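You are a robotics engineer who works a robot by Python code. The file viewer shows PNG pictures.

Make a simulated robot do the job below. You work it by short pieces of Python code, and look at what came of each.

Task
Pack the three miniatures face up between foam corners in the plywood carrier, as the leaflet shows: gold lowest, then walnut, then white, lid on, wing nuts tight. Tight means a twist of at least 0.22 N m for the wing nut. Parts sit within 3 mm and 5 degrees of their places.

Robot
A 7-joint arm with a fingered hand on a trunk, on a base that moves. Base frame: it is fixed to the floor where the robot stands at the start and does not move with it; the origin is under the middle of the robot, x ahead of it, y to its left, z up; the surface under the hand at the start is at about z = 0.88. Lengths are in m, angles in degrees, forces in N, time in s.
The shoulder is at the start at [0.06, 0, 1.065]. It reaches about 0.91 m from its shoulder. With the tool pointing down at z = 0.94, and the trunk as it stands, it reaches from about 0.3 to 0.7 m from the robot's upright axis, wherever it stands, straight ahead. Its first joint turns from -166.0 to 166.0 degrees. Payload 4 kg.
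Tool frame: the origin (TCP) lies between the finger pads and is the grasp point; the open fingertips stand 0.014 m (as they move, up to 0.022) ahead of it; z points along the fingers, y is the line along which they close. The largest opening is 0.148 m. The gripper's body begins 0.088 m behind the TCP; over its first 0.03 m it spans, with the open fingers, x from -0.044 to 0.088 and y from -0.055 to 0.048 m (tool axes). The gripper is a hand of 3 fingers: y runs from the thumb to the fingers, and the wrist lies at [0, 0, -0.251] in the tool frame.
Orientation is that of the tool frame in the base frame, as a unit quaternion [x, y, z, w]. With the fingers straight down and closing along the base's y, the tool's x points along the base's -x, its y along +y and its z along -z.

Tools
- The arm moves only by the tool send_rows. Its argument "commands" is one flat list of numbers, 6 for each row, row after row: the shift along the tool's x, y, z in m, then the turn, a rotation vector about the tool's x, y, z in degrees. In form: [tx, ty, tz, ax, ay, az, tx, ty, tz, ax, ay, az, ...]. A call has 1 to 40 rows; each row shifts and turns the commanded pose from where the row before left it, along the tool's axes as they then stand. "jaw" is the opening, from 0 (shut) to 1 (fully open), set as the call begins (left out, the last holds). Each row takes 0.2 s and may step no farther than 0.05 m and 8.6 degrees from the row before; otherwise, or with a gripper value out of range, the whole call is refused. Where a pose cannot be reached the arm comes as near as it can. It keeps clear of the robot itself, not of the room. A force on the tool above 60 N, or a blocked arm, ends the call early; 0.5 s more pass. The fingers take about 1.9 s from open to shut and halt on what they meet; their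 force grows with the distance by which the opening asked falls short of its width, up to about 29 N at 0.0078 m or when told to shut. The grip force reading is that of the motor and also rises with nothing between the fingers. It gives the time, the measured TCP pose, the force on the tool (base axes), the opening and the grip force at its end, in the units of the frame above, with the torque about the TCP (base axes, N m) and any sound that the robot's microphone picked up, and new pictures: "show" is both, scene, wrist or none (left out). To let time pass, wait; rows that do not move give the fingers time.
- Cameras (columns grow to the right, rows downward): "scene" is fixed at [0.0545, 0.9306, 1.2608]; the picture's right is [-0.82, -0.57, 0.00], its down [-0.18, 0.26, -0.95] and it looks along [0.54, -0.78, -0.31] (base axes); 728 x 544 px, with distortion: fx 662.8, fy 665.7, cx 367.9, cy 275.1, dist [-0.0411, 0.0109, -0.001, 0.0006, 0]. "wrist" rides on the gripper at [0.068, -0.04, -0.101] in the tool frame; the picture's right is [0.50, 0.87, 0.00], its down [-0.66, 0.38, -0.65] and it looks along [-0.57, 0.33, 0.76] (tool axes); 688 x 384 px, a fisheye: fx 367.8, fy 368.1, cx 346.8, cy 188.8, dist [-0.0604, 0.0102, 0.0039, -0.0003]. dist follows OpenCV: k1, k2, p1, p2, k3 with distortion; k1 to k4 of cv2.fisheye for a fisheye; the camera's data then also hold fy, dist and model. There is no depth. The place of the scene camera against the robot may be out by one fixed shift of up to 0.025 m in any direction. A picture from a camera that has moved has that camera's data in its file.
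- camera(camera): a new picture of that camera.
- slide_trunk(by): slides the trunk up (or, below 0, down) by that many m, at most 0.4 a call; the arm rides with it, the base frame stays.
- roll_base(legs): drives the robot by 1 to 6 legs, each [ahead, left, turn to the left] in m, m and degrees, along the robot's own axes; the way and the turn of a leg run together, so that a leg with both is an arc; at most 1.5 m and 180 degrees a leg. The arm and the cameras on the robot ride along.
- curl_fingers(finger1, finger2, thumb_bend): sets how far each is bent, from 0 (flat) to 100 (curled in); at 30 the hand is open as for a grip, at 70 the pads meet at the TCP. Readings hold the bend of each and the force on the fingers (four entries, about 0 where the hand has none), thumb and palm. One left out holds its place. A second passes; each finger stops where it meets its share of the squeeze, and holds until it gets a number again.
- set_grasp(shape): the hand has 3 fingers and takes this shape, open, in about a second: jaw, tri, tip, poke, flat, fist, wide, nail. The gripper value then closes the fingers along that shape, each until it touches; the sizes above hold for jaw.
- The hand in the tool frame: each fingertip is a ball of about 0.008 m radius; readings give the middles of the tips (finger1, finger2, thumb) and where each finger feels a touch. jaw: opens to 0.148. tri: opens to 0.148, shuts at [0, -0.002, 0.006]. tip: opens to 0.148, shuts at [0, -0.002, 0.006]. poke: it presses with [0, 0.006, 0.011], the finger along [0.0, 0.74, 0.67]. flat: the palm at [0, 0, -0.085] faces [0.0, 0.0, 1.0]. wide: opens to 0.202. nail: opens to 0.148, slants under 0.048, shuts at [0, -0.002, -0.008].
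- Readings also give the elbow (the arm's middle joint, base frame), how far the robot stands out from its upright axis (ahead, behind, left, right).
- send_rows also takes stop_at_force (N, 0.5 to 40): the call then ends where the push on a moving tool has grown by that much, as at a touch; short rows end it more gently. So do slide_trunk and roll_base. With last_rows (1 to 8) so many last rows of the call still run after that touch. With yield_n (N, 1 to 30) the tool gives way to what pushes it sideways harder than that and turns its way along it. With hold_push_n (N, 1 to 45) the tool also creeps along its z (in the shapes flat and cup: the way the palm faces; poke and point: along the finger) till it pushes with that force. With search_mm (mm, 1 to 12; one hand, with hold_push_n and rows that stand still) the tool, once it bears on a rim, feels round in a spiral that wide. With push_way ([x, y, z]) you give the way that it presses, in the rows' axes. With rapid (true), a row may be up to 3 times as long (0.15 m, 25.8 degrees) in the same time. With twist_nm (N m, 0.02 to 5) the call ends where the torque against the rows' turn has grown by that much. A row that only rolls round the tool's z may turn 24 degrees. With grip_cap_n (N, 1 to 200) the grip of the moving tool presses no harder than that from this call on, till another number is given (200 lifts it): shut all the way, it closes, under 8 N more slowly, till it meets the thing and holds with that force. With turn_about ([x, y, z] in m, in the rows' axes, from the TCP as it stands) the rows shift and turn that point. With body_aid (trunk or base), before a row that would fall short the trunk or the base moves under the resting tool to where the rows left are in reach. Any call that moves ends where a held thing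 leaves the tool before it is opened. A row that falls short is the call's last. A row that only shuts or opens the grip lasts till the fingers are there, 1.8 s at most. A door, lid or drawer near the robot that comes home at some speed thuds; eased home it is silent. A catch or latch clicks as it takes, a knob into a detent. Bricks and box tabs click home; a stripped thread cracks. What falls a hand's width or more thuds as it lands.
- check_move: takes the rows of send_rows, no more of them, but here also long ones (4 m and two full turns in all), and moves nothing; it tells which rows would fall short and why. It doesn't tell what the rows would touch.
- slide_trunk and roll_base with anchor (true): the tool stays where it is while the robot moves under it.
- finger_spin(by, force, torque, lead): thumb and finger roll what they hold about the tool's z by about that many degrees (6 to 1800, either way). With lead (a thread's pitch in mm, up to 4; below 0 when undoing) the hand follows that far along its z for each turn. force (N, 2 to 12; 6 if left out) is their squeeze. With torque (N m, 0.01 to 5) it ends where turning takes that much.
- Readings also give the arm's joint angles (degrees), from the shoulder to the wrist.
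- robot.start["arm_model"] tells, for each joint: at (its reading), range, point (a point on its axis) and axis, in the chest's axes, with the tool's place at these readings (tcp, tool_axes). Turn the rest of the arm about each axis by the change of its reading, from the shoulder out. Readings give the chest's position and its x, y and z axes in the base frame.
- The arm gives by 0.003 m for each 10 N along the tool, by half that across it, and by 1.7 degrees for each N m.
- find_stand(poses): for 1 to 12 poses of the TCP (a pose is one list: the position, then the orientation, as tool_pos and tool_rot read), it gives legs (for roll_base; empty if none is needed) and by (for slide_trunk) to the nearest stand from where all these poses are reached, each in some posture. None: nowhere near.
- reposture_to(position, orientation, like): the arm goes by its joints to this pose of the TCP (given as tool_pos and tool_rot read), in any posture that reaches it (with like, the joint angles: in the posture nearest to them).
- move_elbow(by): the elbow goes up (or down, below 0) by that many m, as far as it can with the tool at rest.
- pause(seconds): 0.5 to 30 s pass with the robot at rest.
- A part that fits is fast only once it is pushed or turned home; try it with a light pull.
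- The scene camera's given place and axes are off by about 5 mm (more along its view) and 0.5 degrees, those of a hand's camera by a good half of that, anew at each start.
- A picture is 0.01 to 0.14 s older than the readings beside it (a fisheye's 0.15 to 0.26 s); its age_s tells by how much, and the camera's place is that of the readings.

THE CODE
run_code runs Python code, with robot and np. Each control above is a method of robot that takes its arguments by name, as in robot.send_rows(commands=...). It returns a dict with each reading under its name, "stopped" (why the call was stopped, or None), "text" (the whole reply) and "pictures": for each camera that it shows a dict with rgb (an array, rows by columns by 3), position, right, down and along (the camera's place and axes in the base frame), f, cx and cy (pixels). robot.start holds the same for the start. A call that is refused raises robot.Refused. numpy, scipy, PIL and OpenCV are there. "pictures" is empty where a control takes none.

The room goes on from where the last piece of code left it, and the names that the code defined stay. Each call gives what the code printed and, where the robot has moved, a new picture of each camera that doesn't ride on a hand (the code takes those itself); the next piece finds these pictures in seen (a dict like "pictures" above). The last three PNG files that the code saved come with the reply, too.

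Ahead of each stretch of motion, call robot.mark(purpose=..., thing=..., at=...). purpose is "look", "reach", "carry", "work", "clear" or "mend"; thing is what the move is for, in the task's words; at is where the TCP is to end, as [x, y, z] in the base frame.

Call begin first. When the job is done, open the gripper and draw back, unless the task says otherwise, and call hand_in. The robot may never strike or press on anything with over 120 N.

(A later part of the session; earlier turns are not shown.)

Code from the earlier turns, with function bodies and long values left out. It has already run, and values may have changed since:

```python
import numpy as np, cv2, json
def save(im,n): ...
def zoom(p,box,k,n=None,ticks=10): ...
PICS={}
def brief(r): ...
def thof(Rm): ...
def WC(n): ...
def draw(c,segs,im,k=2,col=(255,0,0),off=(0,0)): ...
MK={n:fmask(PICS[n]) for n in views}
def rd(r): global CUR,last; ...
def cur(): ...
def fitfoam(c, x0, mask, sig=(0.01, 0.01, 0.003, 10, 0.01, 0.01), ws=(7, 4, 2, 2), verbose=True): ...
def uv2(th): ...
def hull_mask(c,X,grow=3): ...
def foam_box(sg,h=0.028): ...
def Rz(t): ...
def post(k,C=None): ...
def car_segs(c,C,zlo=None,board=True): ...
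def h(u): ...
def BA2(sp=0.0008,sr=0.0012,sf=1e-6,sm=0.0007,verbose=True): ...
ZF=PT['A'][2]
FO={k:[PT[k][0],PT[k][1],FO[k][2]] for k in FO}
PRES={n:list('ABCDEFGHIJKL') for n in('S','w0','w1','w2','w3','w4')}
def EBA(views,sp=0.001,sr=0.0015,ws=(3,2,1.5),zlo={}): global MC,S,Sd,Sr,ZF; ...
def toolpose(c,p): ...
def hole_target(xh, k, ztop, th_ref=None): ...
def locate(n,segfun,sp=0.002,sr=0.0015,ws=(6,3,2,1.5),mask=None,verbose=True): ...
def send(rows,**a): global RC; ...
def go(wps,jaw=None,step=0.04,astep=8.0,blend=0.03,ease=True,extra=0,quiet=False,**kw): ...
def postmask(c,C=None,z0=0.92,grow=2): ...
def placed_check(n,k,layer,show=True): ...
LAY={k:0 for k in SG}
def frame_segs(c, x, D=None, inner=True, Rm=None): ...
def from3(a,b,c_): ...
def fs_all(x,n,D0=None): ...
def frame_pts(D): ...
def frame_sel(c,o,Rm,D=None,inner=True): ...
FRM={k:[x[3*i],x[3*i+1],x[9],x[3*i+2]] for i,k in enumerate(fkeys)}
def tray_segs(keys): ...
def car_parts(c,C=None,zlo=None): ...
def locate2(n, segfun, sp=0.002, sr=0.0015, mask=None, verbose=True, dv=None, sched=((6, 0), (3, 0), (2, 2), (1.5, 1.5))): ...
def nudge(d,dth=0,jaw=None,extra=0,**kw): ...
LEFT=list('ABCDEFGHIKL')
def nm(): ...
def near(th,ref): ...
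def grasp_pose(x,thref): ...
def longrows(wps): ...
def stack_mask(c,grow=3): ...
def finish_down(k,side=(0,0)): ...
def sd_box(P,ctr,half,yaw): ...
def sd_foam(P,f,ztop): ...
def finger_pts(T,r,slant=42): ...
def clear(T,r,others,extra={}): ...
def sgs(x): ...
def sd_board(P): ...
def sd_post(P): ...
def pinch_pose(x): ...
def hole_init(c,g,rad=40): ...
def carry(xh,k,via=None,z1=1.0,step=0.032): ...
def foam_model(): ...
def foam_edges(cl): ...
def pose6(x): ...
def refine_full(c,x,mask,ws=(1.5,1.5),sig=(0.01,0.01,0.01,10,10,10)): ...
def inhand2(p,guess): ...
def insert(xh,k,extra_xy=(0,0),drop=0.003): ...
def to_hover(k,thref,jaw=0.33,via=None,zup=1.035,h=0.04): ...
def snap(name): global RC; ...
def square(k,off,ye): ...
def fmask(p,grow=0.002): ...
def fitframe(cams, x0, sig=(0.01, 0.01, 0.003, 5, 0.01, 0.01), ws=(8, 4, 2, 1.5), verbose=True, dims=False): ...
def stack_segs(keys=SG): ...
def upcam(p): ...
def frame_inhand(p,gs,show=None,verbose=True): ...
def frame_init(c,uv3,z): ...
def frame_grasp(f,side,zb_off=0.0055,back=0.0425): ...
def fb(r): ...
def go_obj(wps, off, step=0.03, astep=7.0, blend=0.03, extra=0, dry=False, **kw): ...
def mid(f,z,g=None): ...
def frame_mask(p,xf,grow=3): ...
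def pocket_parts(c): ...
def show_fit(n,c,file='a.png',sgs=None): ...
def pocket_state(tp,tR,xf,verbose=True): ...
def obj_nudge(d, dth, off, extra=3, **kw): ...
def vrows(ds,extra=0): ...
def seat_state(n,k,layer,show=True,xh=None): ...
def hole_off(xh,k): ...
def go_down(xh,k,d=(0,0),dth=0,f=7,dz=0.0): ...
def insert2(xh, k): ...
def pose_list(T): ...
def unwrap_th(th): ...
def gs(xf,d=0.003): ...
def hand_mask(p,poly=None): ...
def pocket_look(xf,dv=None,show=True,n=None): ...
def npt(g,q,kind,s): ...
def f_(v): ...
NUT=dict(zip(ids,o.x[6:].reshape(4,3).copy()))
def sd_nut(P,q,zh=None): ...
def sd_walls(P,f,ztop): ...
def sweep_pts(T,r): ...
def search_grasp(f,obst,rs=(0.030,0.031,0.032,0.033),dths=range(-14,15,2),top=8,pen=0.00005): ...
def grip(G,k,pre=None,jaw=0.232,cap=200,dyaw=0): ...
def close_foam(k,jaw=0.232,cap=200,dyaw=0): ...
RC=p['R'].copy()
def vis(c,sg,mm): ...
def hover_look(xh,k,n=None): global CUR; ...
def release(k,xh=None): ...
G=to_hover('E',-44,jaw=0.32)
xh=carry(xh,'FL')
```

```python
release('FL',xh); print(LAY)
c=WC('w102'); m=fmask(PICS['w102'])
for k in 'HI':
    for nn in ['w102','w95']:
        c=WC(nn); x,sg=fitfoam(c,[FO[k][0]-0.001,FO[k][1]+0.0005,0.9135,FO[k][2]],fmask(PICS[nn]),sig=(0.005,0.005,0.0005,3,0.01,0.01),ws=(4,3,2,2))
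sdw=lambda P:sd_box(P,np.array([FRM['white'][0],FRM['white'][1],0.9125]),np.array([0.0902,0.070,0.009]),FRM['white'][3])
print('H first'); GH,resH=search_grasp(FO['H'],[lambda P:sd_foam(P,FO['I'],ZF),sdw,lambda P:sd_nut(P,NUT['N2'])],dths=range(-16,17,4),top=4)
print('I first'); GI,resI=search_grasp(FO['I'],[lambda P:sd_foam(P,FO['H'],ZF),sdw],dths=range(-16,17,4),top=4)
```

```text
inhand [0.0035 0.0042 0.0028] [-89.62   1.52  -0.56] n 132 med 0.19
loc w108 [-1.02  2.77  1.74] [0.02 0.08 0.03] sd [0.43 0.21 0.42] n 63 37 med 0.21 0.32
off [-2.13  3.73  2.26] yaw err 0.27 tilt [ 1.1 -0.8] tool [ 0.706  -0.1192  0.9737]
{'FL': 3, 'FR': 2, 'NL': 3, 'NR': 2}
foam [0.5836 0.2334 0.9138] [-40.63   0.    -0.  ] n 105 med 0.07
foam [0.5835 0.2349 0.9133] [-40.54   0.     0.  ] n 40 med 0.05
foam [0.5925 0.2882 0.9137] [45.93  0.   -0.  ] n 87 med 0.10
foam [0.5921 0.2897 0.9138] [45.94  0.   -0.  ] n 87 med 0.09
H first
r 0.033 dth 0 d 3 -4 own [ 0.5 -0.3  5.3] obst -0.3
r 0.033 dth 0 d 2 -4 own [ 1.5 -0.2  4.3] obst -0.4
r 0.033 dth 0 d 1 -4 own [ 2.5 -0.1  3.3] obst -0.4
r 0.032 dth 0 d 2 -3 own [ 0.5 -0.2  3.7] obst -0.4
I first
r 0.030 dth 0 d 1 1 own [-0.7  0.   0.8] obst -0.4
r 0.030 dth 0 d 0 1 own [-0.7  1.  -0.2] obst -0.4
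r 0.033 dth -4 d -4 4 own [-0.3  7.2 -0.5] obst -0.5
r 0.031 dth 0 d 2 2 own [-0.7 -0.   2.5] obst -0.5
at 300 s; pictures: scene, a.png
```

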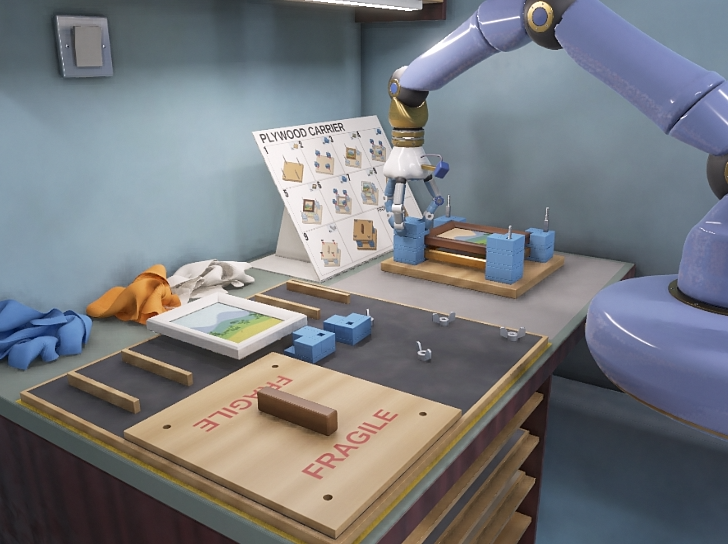

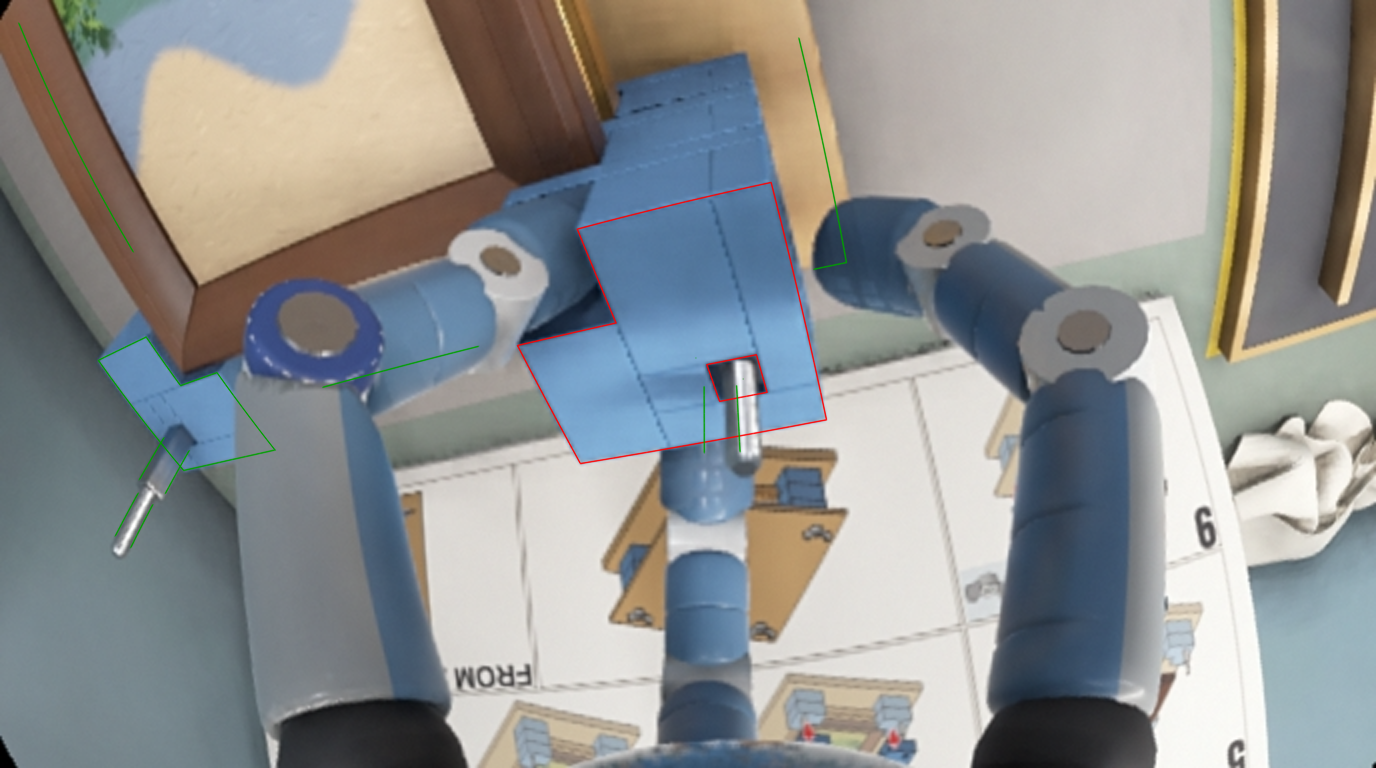

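```python
fb(last); print(last['ft_force'])
p0=cur()[0]; th0=unwrap_th(thof(RC))
r=go([(p0[0],p0[1],1.03,th0)],step=0.03,extra=2)
n=nm(); p=snap(n); print(n); im=cv2.resize(p['rgb'],None,fx=2,fy=2,interpolation=cv2.INTER_CUBIC); save(im,'b.png')
zoom(p,(270,20,410,180),7,'a.png')
```

```text
{'time_s': 299.6, 'stopped': None, 'finger forces': [0.0, 0.0, 0.0, 0.1, 0.6, 0.1], 'fingertips': [[0.0261, 0.0152, 0.0037], [-0.0257, 0.0146, 0.005], [0.0, -0.0321, 0.0039]], 'touch': [None, None, [0.001, -0.0334, 0.0135]], 'gripper_force': 0.0, 'mean force': [0.38, 0.05, 1.75], 'shape': 'jaw'}
[-0.4, 0.1, 0.5]
t 301.3 stop None pos [0.7101, -0.1195, 1.0296] th -136.31 z [-0.0016 -0.0037 -1.    ] F [0.6, -0.1, 0.9] T [-0.04, 0.01, 0.01] gap 0.0484 gf 0.1
w109
at 301 s; pictures: scene, b.png, a.png
```

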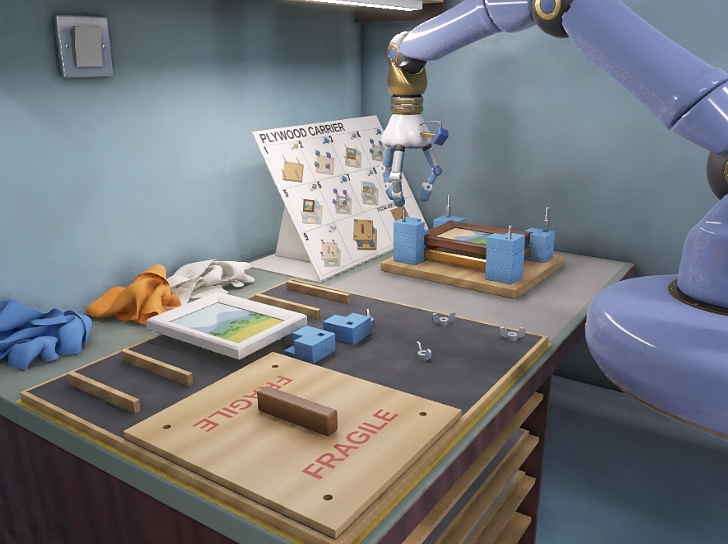

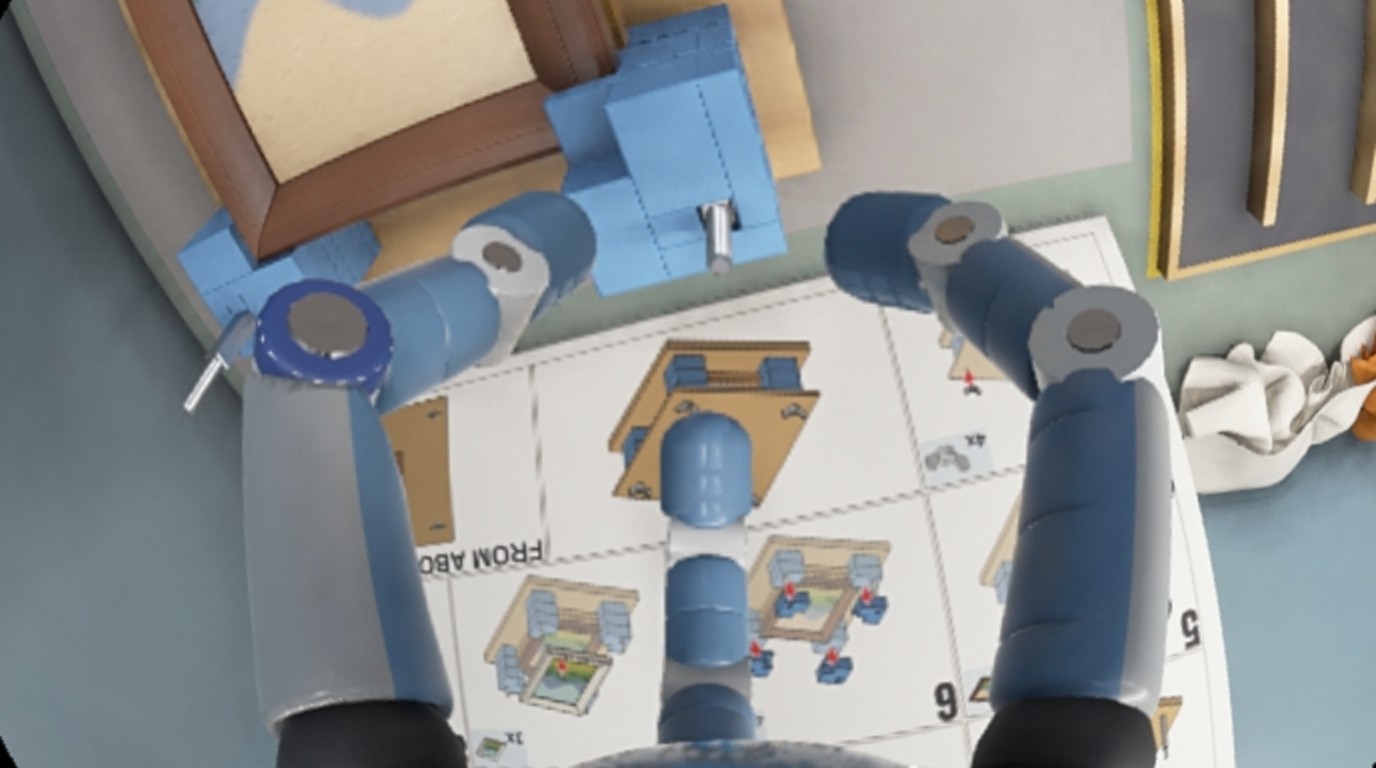

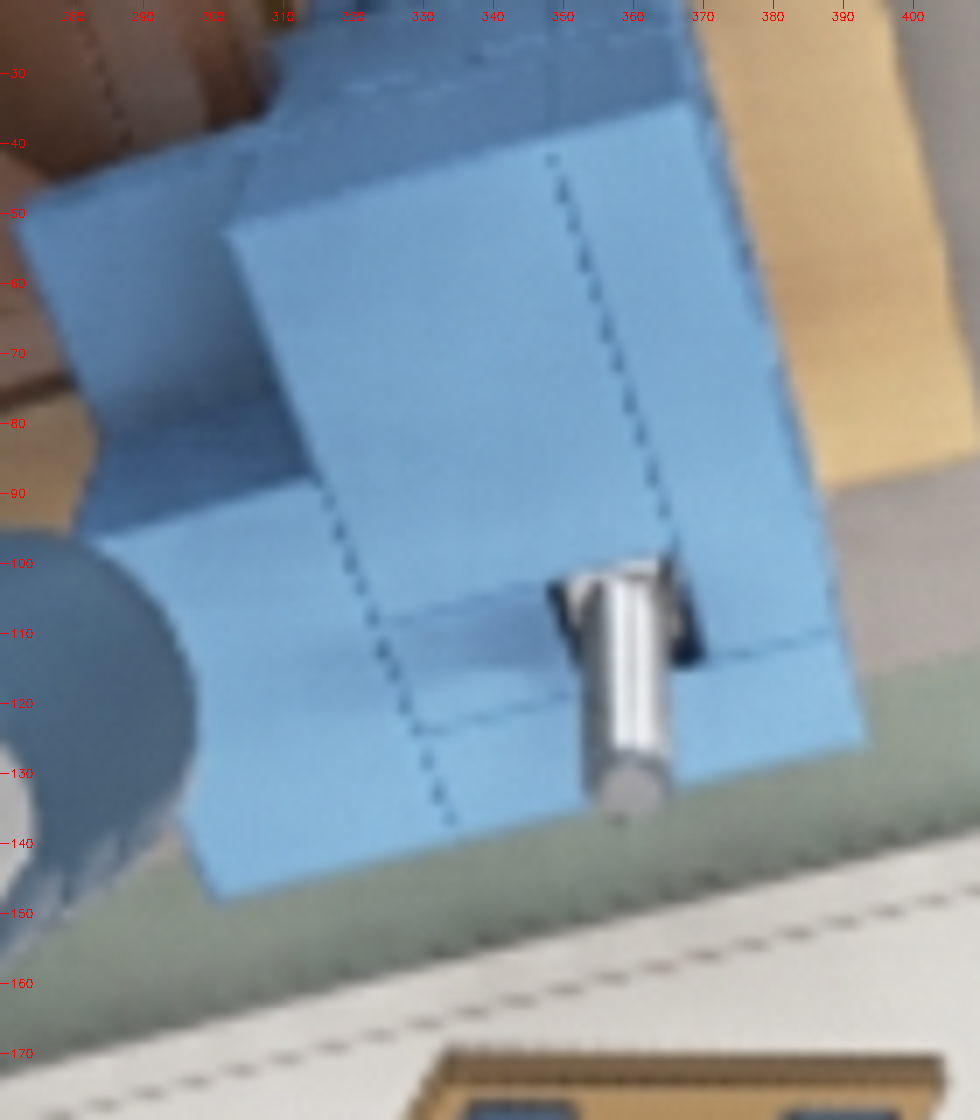

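```python
FO['H']=[0.5836,0.2334,-40.6]; FO['I']=[0.5925,0.2882,45.93]
def to_hover(k,thref,jaw=0.33,via=None,zup=1.035,h=0.04,d=(0,0)):
    f=FO[k]; T=grasp_pose([f[0],f[1],ZF+0.001,f[2]],thref); T[:2]+=d; p,_=cur(); th0=unwrap_th(thof(RC))
    robot.mark(purpose='reach',thing='foam corner',at=[float(t) for t in T[:3]])
    w=[(p[0],p[1],zup+0.005,th0)] if p[2]<zup-0.012 else []
    w+=via or []
    w+=[(T[0]+0.2*(p[0]-T[0]),T[1]+0.2*(p[1]-T[1]),zup,T[3]+0.15*(th0-T[3])),(T[0],T[1],T[2]+h,T[3])]
    r=go(w,jaw=jaw,blend=0.018,extra=3); n=nm(); p=snap(n); c=WC(n); MK[n]=fmask(p)
    x,sg=fitfoam(c,hole_init(c,[f[0],f[1],ZF,f[2]],rad=22),MK[n],sig=(0.01,0.01,0.002,10,0.01,0.01),ws=(5,3,2,2))
    im=cv2.resize(p['rgb'],None,fx=2,fy=2,interpolation=cv2.INTER_CUBIC); draw(c,sg,im); save(im,'b.png'); PRES[n]=list(LEFT)
    G=grasp_pose(x,T[3]); print('map',np.round(f,4),n,'move',((G[:3]-cur()[0])*1e3).round(1)); return G
G=to_hover('H',-41,jaw=0.342,d=(0.0015,-0.004)); print(G,last['fingertips'])
```

```text
t 304.7 stop None pos [0.5905, 0.2223, 0.9567] th -40.71 z [ 0.0027 -0.001  -1.    ] F [0.3, -1.1, 0.3] T [0.01, 0.02, -0.03] gap 0.048 gf 0.1
foam [0.583  0.2336 0.9142] [-40.73   0.    -0.  ] n 162 med 0.11
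map [  0.5836   0.2334 -40.6   ] w110 move [ -1.8   8.  -42.5]
[  0.58885667   0.22916791   0.91418073 -40.72684798] [[0.0292, 0.0176, 0.0062], [-0.0295, 0.0168, 0.0053], [0.0, -0.0335, 0.006]]
at 305 s; pictures: scene, b.png
```

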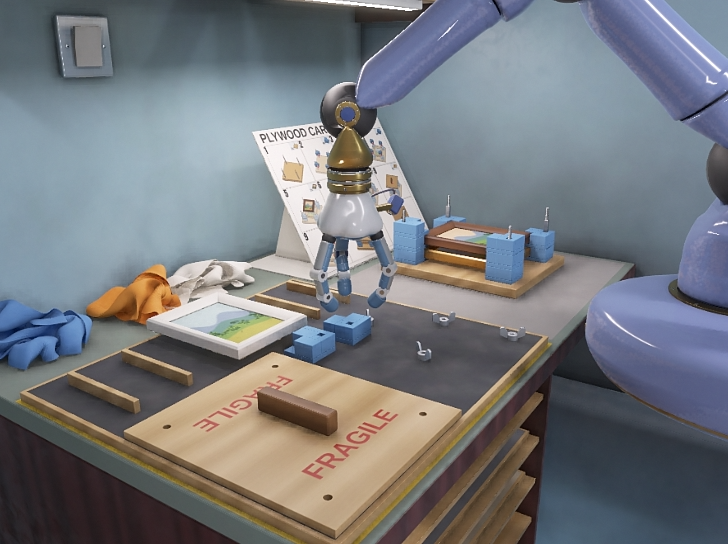

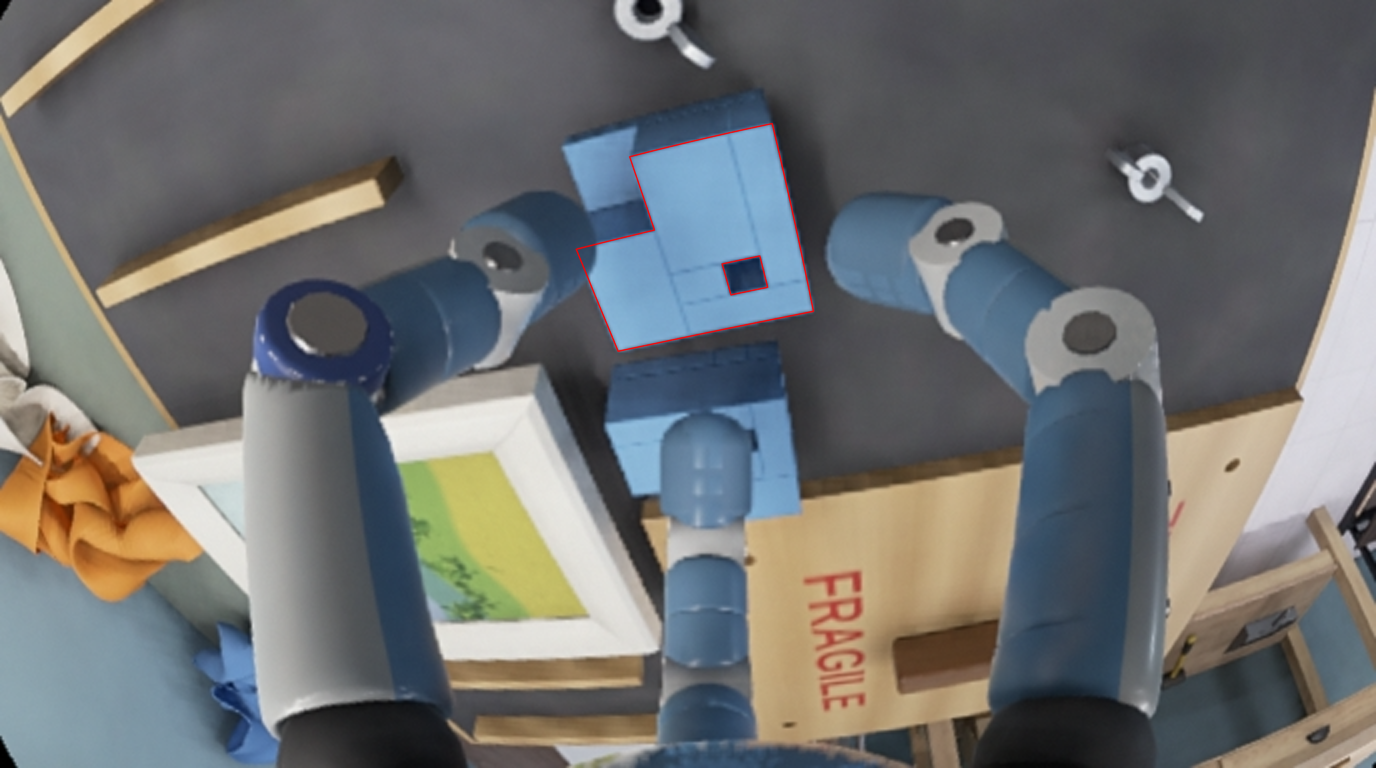

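```python
c=WC('w110'); xI,sg=fitfoam(c,[FO['I'][0]-0.0006,FO['I'][1]+0.0002,0.914,FO['I'][2]],MK['w110'],sig=(0.005,0.005,0.0005,3,0.01,0.01),ws=(4,3,2,2))
fH=[0.583,0.2336,-40.73]
for dy in (-0.0035,-0.004,-0.0045,-0.005,-0.0055):
    P=sweep_pts(G+[0.001,dy,0,0],0.034); print(dy,((sd_walls(P,fH,ZF).min(1)-0.009)*1e3).round(1),((sd_foam(P,xI[[0,1,3]],ZF).min(1)-0.009)*1e3).round(1))
xh=grip(G+[0.001,-0.0048,0,0],'H')
```

```text
foam [0.5917 0.2878 0.9148] [45.67 -0.   -0.  ] n 78 med 0.17
-0.0035 [3.4 1.3 4.1] [53.3 -1.5 61.5]
-0.004 [3.5 0.8 4. ] [53.8 -1.2 62. ]
-0.0045 [3.5 0.3 4. ] [54.3 -0.8 62.5]
-0.005 [ 3.6 -0.2  4. ] [54.8 -0.4 63. ]
-0.0055 [ 3.6 -0.7  3.9] [55.2 -0.1 63.5]
t 305.6 stop None pos [0.5891, 0.2248, 0.9411] th -40.82 z [ 0.0035 -0.0028 -1.    ] F [-0.3, -0.1, 0.6] T [0.02, 0.01, 0.01] gap 0.048 gf 0.0
corr [0. 1.] L 0.030179398415356936
t 307.5 stop stopped in row 4: the force on the tool changed by as much as was asked; the commanded pose now lies on the row's line, as far along as the tool got pos [0.5896, 0.2269, 0.9142] th -40.82 z [ 0.0027 -0.001  -1.    ] F [0.1, 0.6, 0.1] T [0.06, -0.01, 0.02] gap 0.0481 gf 0.1
[0.0, 0.3, 0.1, 0.0, 0.1, 0.0]
[6.4, 6.6, 0.1, 0.0, 5.3, 0.1] 0.0358 7.4 [[0.0203, 0.0116, 0.0047], [-0.0216, 0.012, 0.005], [-0.0002, -0.0223, 0.0043]]
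inhand [0.0019 0.0076 0.0012] [-9.203e+01 -2.500e-01  3.000e-02] n 166 med 0.15
at 309 s; pictures: scene, a.png
```

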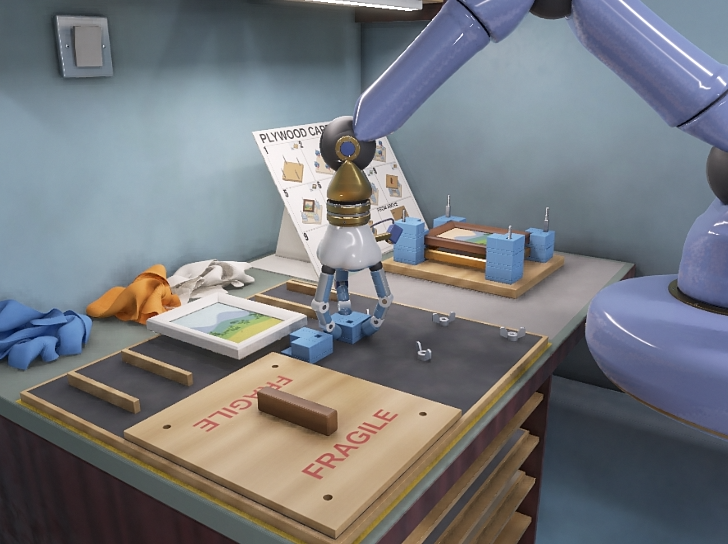

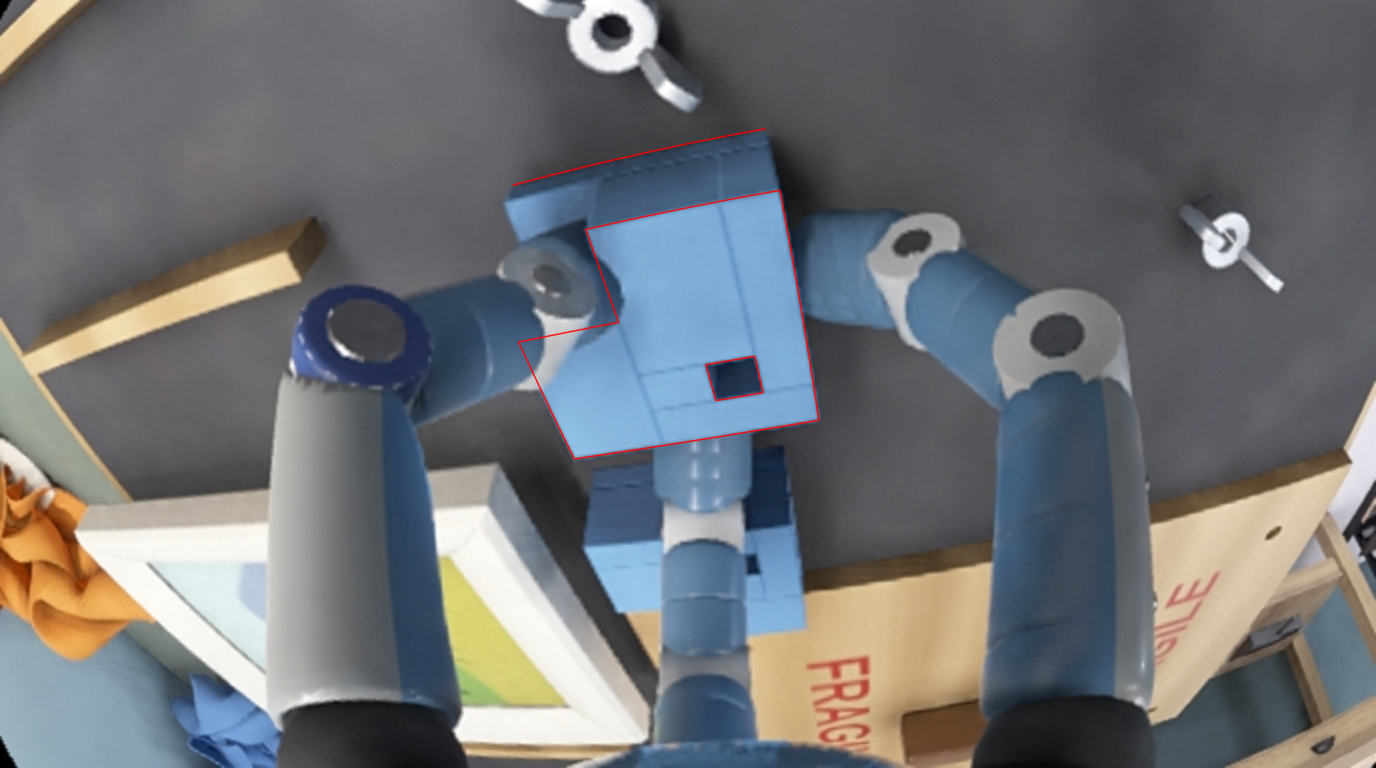

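```python
r=send([0]*6+vrows([(0,0,-0.0013),(0,0,-0.0013)],2),jaw=0.30,stop_at_force=3.5); brief(r); print(r['finger forces'],r['touch'] if 'touch' in r else None)
xh=close_foam('H',jaw=0.228)
```

```text
t 310.9 stop None pos [0.5889, 0.2263, 0.9145] th -40.82 z [ 0.0027 -0.001  -1.    ] F [-0.7, 0.4, 0.9] T [-0.01, -0.02, 0.03] gap 0.0437 gf 0.0
[0.0, 0.1, 0.1, 0.0, 1.4, 0.0] [None, None, [-0.0001, -0.0317, 0.0151]]
[14.5, 15.4, 0.1, 0.0, 17.2, 0.1] 0.0384 18.8 [[0.0204, 0.0117, 0.0045], [-0.0208, 0.0127, 0.0052], [0.0001, -0.0248, 0.0044]]
inhand [0.0012 0.0078 0.0022] [-91.37   1.22  -0.19] n 169 med 0.14
at 312 s; pictures: scene, a.png
```

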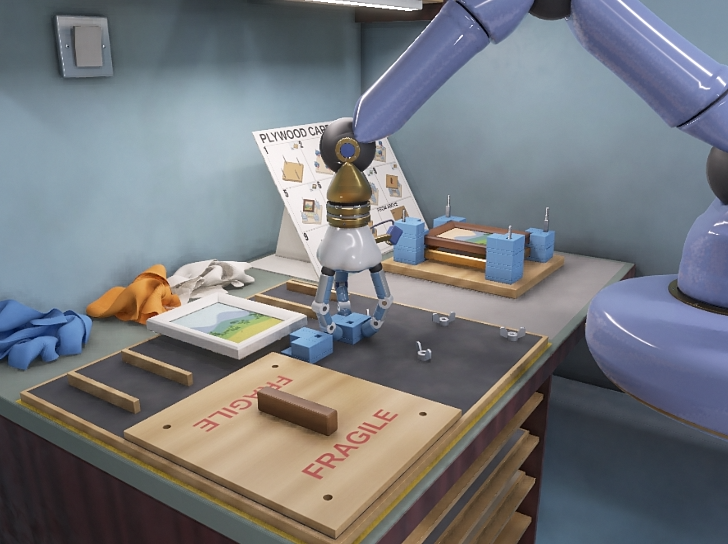

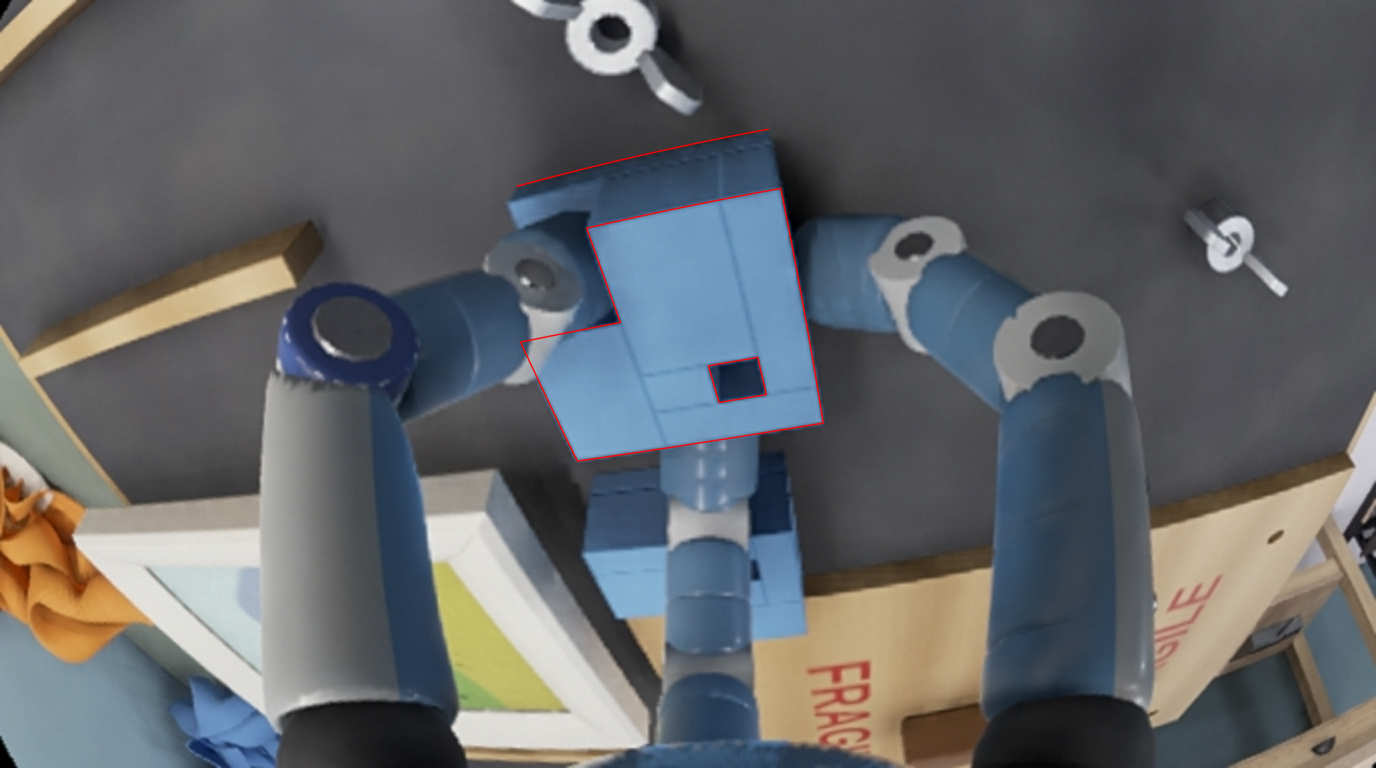

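```python
xh=carry(xh,'FR')
```

```text
t 318.3 stop None pos [0.7079, -0.288, 1.0338] th 136.05 z [-3.0e-04 -4.5e-03 -1.0e+00] F [0.1, 0.0, -0.7] T [-0.04, 0.03, 0.03] gap 0.0389 gf 19.5
[14.7, 14.9, 0.0, 0.1, 24.4, 0.0] [[0.0205, 0.0112, 0.0033], [-0.0214, 0.0111, 0.0031], [0.0002, -0.0264, 0.0048]]
inhand [0.0023 0.0067 0.0008] [-91.7    1.24  -0.39] n 169 med 0.24
loc w114 [1.21 0.06 1.15] [-0.1  -0.18 -0.05] sd [0.23 0.23 0.23] n 123 19 med 0.16 0.18
w114 hole off [-0.15  0.82] z 1.0356 tilt [ 0.0023 -0.0075 -1.    ]
at 318 s; pictures: scene, a.png
```

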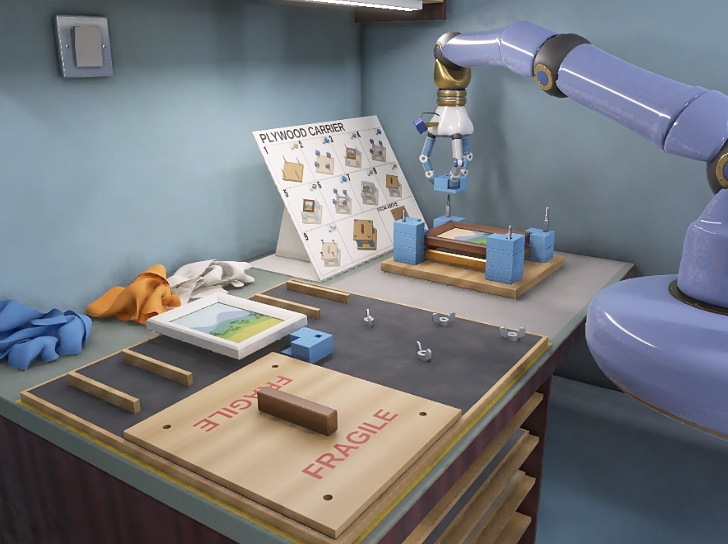

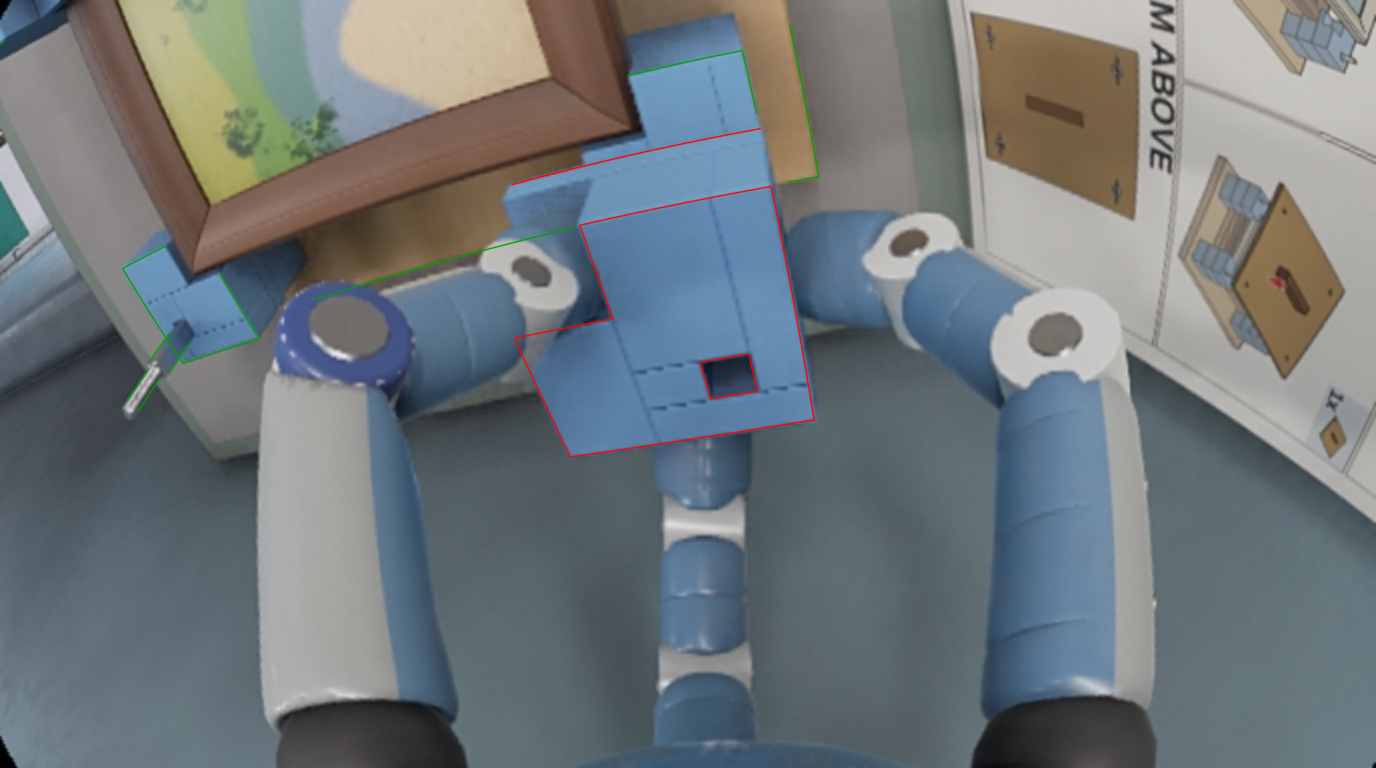

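```python
off,ye,c=insert2(xh,'FR')
```

```text
t 319.2 stop None pos [0.707, -0.2889, 1.0256] th 136.16 z [-3.0e-04 -4.5e-03 -1.0e+00] F [0.0, 0.3, 0.3] T [-0.04, 0.01, 0.0] gap 0.0386 gf 18.6
inhand [0.0024 0.0067 0.0007] [-91.92   1.1   -0.36] n 166 med 0.23
loc w115 [ 0.75 -0.92  1.26] [-0.08 -0.14 -0.09] sd [0.21 0.21 0.22] n 123 18 med 0.14 0.16
w115 hole off [-0.68 -0.26] z 1.0270 tilt [ 0.0028 -0.0081 -1.    ]
corr [0.5 0. ]
t 322.3 stop None pos [0.7066, -0.2891, 0.9724] th 136.16 z [-0.0011 -0.0026 -1.    ] F [1.2, -2.8, 4.8] T [0.11, 0.11, 0.02] gap 0.0393 gf 20.8
[15.6, 18.1, 0.1, 0.0, 28.9, 0.0] [1.36, -2.8, 4.69]
inhand [0.0044 0.0032 0.0019] [-90.13   2.82   0.59] n 114 med 0.20
loc w116 [3.56 0.51 1.44] [-0.24 -0.21 -0.12] sd [0.2  0.5  0.42] n 74 35 med 0.23 0.23
off [1.52 0.53 1.43] yaw err -0.11 tilt [-2.1 -1. ] tool [ 0.7097 -0.2877  0.9745]
at 322 s; pictures: scene, a.png
```

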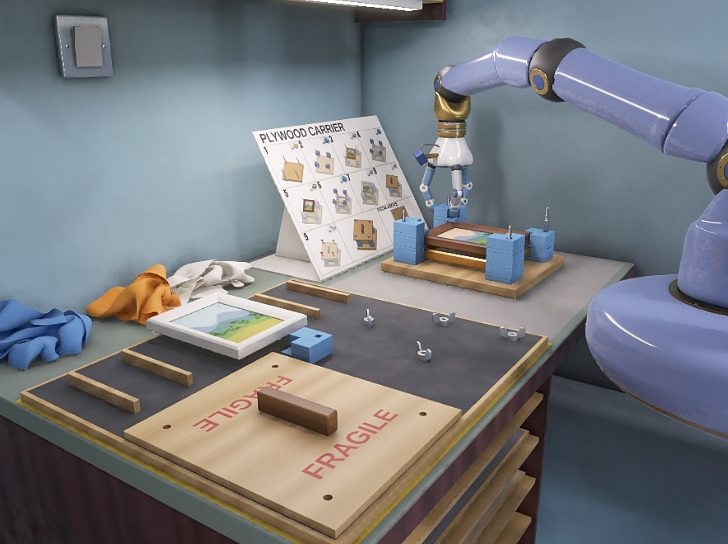

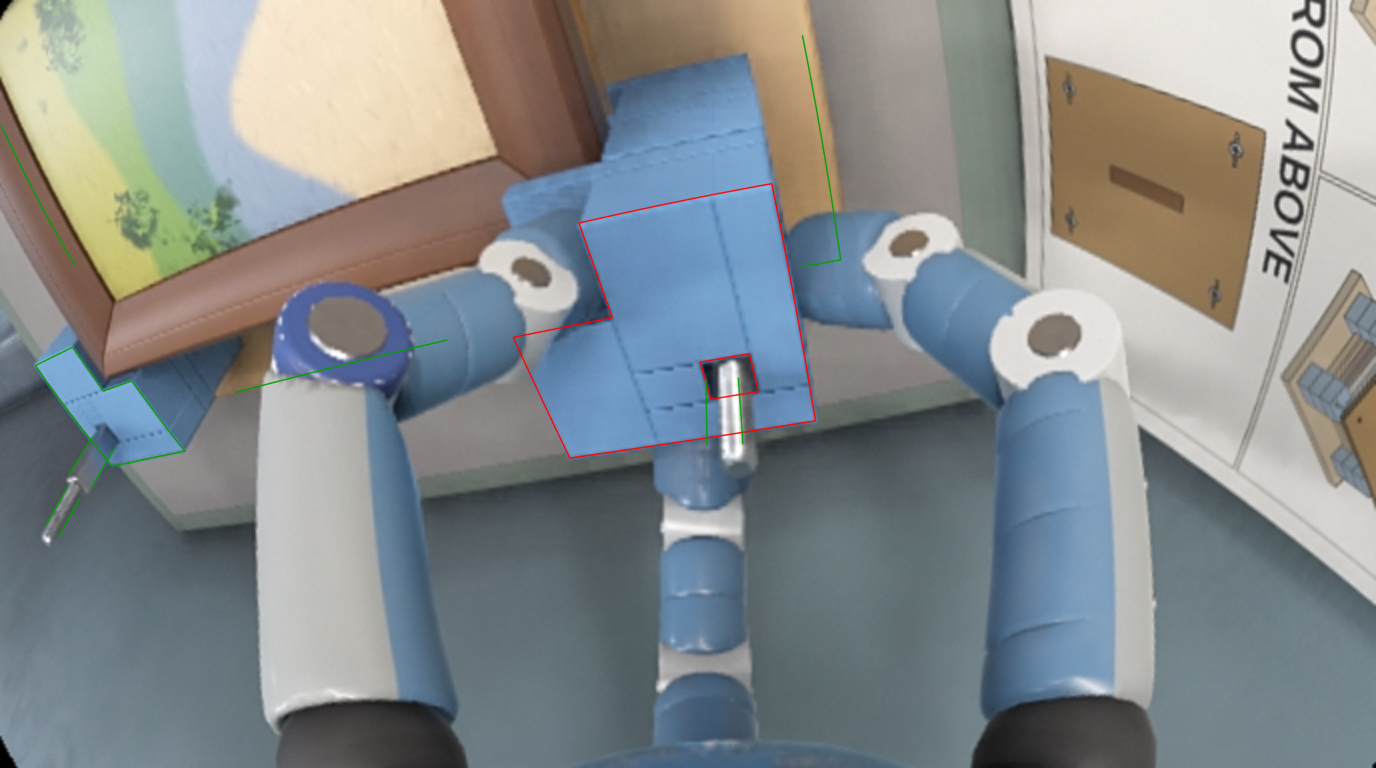

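```python
robot.mark(purpose='work',thing='foam corner',at=[float(t) for t in cur()[0]])
r=nudge([0.0007,-0.0012,0.0008],extra=2); brief(r); print(r['mean force'])
P=post('FR'); robot.mark(purpose='clear',thing='foam corner',at=[float(P[0]),float(P[1]),1.04])
r=send([0]*12,jaw=0.34); n=nm(); p=snap(n); LAY['FR']+=1; zoom(p,(240,40,430,250),5,'a.png')
c=WC('w113'); print(list(PICS)[-8:])
for nn in ['w112','w113']:
    c=WC(nn); x,sg=fitfoam(c,[0.5917,0.289,0.914,45.7],fmask(PICS[nn]),sig=(0.005,0.005,0.0005,5,0.01,0.01),ws=(6,4,2,2))
```

```text
t 323.0 stop None pos [0.7069, -0.2893, 0.9724] th 136.16 z [-0.0011 -0.0026 -1.    ] F [0.6, -0.3, 4.3] T [0.07, 0.08, 0.01] gap 0.0393 gf 21.0
[0.15, -0.35, 4.37]
['w110', 'w111', 'w112', 'w113', 'w114', 'w115', 'w116', 'w117']
foam [0.592  0.2844 0.9168] [44.53  0.   -0.  ] n 37 med 0.17
foam [0.5922 0.2927 0.9149] [45.03 -0.   -0.  ] n 63 med 0.15
at 325 s; pictures: scene, a.png
```

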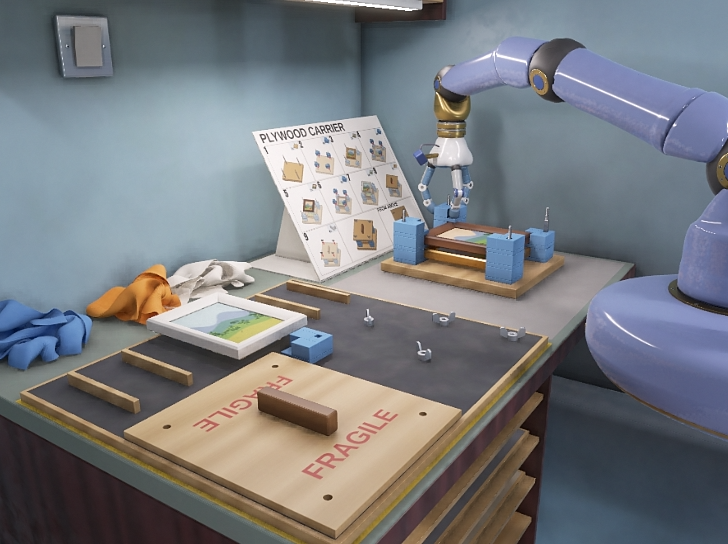

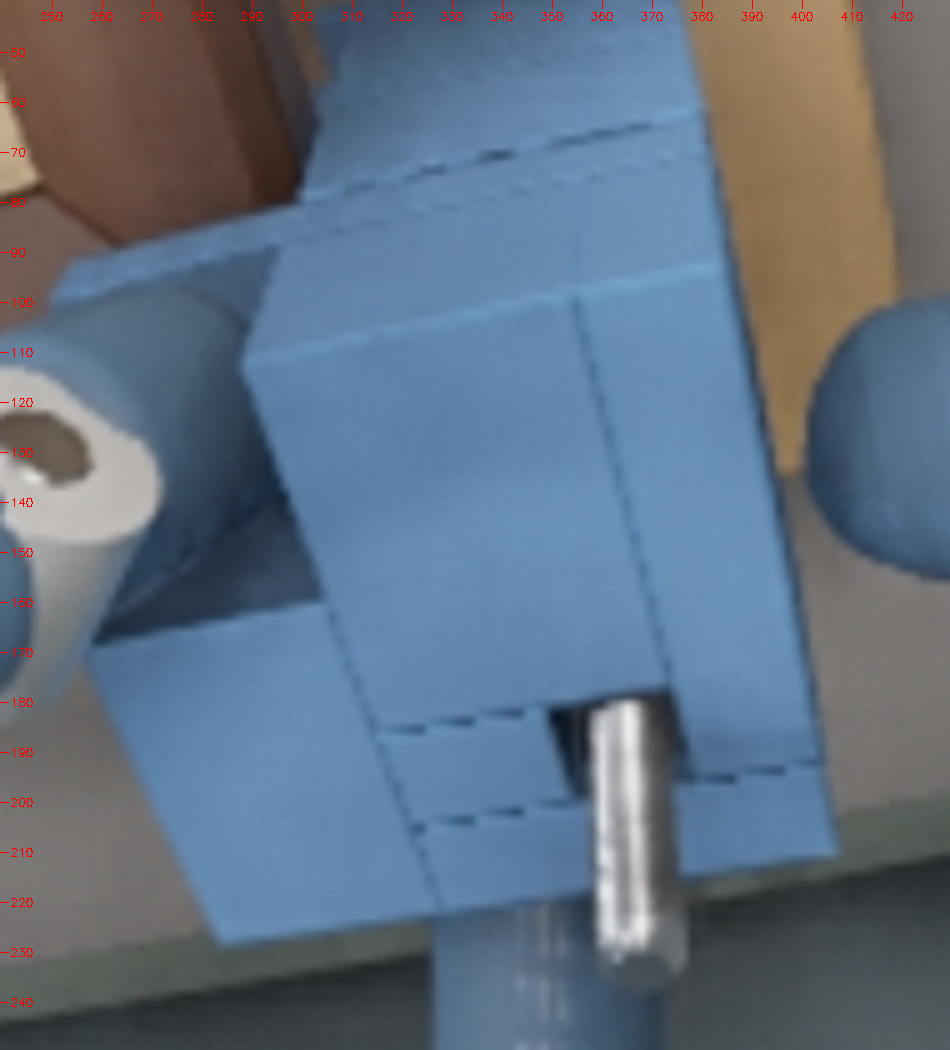

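```python
p0=cur()[0]; th0=unwrap_th(thof(RC))
r=go([(p0[0],p0[1],1.03,th0)],step=0.03,extra=2)
n=nm(); p=snap(n); print(n); zoom(p,(270,20,410,180),6,'a.png')
FO['I']=[0.5922,0.2915,45.3]
G=to_hover('I',-315,jaw=0.32); print(G, clear(G,0.032,[]))
```

```text
t 326.9 stop None pos [0.7066, -0.2873, 1.0289] th 136.05 z [ 0.0013  0.0071 -1.    ] F [0.0, 0.5, -1.2] T [0.0, 0.01, -0.01] gap 0.0494 gf 0.0
w118
t 331.1 stop None pos [0.5977, 0.295, 0.9553] th 45.44 z [ 0.0026  0.0011 -1.    ] F [-0.1, -0.7, 0.2] T [0.02, 0.04, 0.02] gap 0.0485 gf 0.0
foam [0.5911 0.2936 0.9143] [45.41  0.   -0.  ] n 149 med 0.12
map [ 0.5922  0.2915 45.3   ] w119 move [ -2.1   3.3 -41.9]
[ 5.95837553e-01  2.99183154e-01  9.14302717e-01 -3.14589724e+02] {}
at 331 s; pictures: scene, a.png, b.png
```

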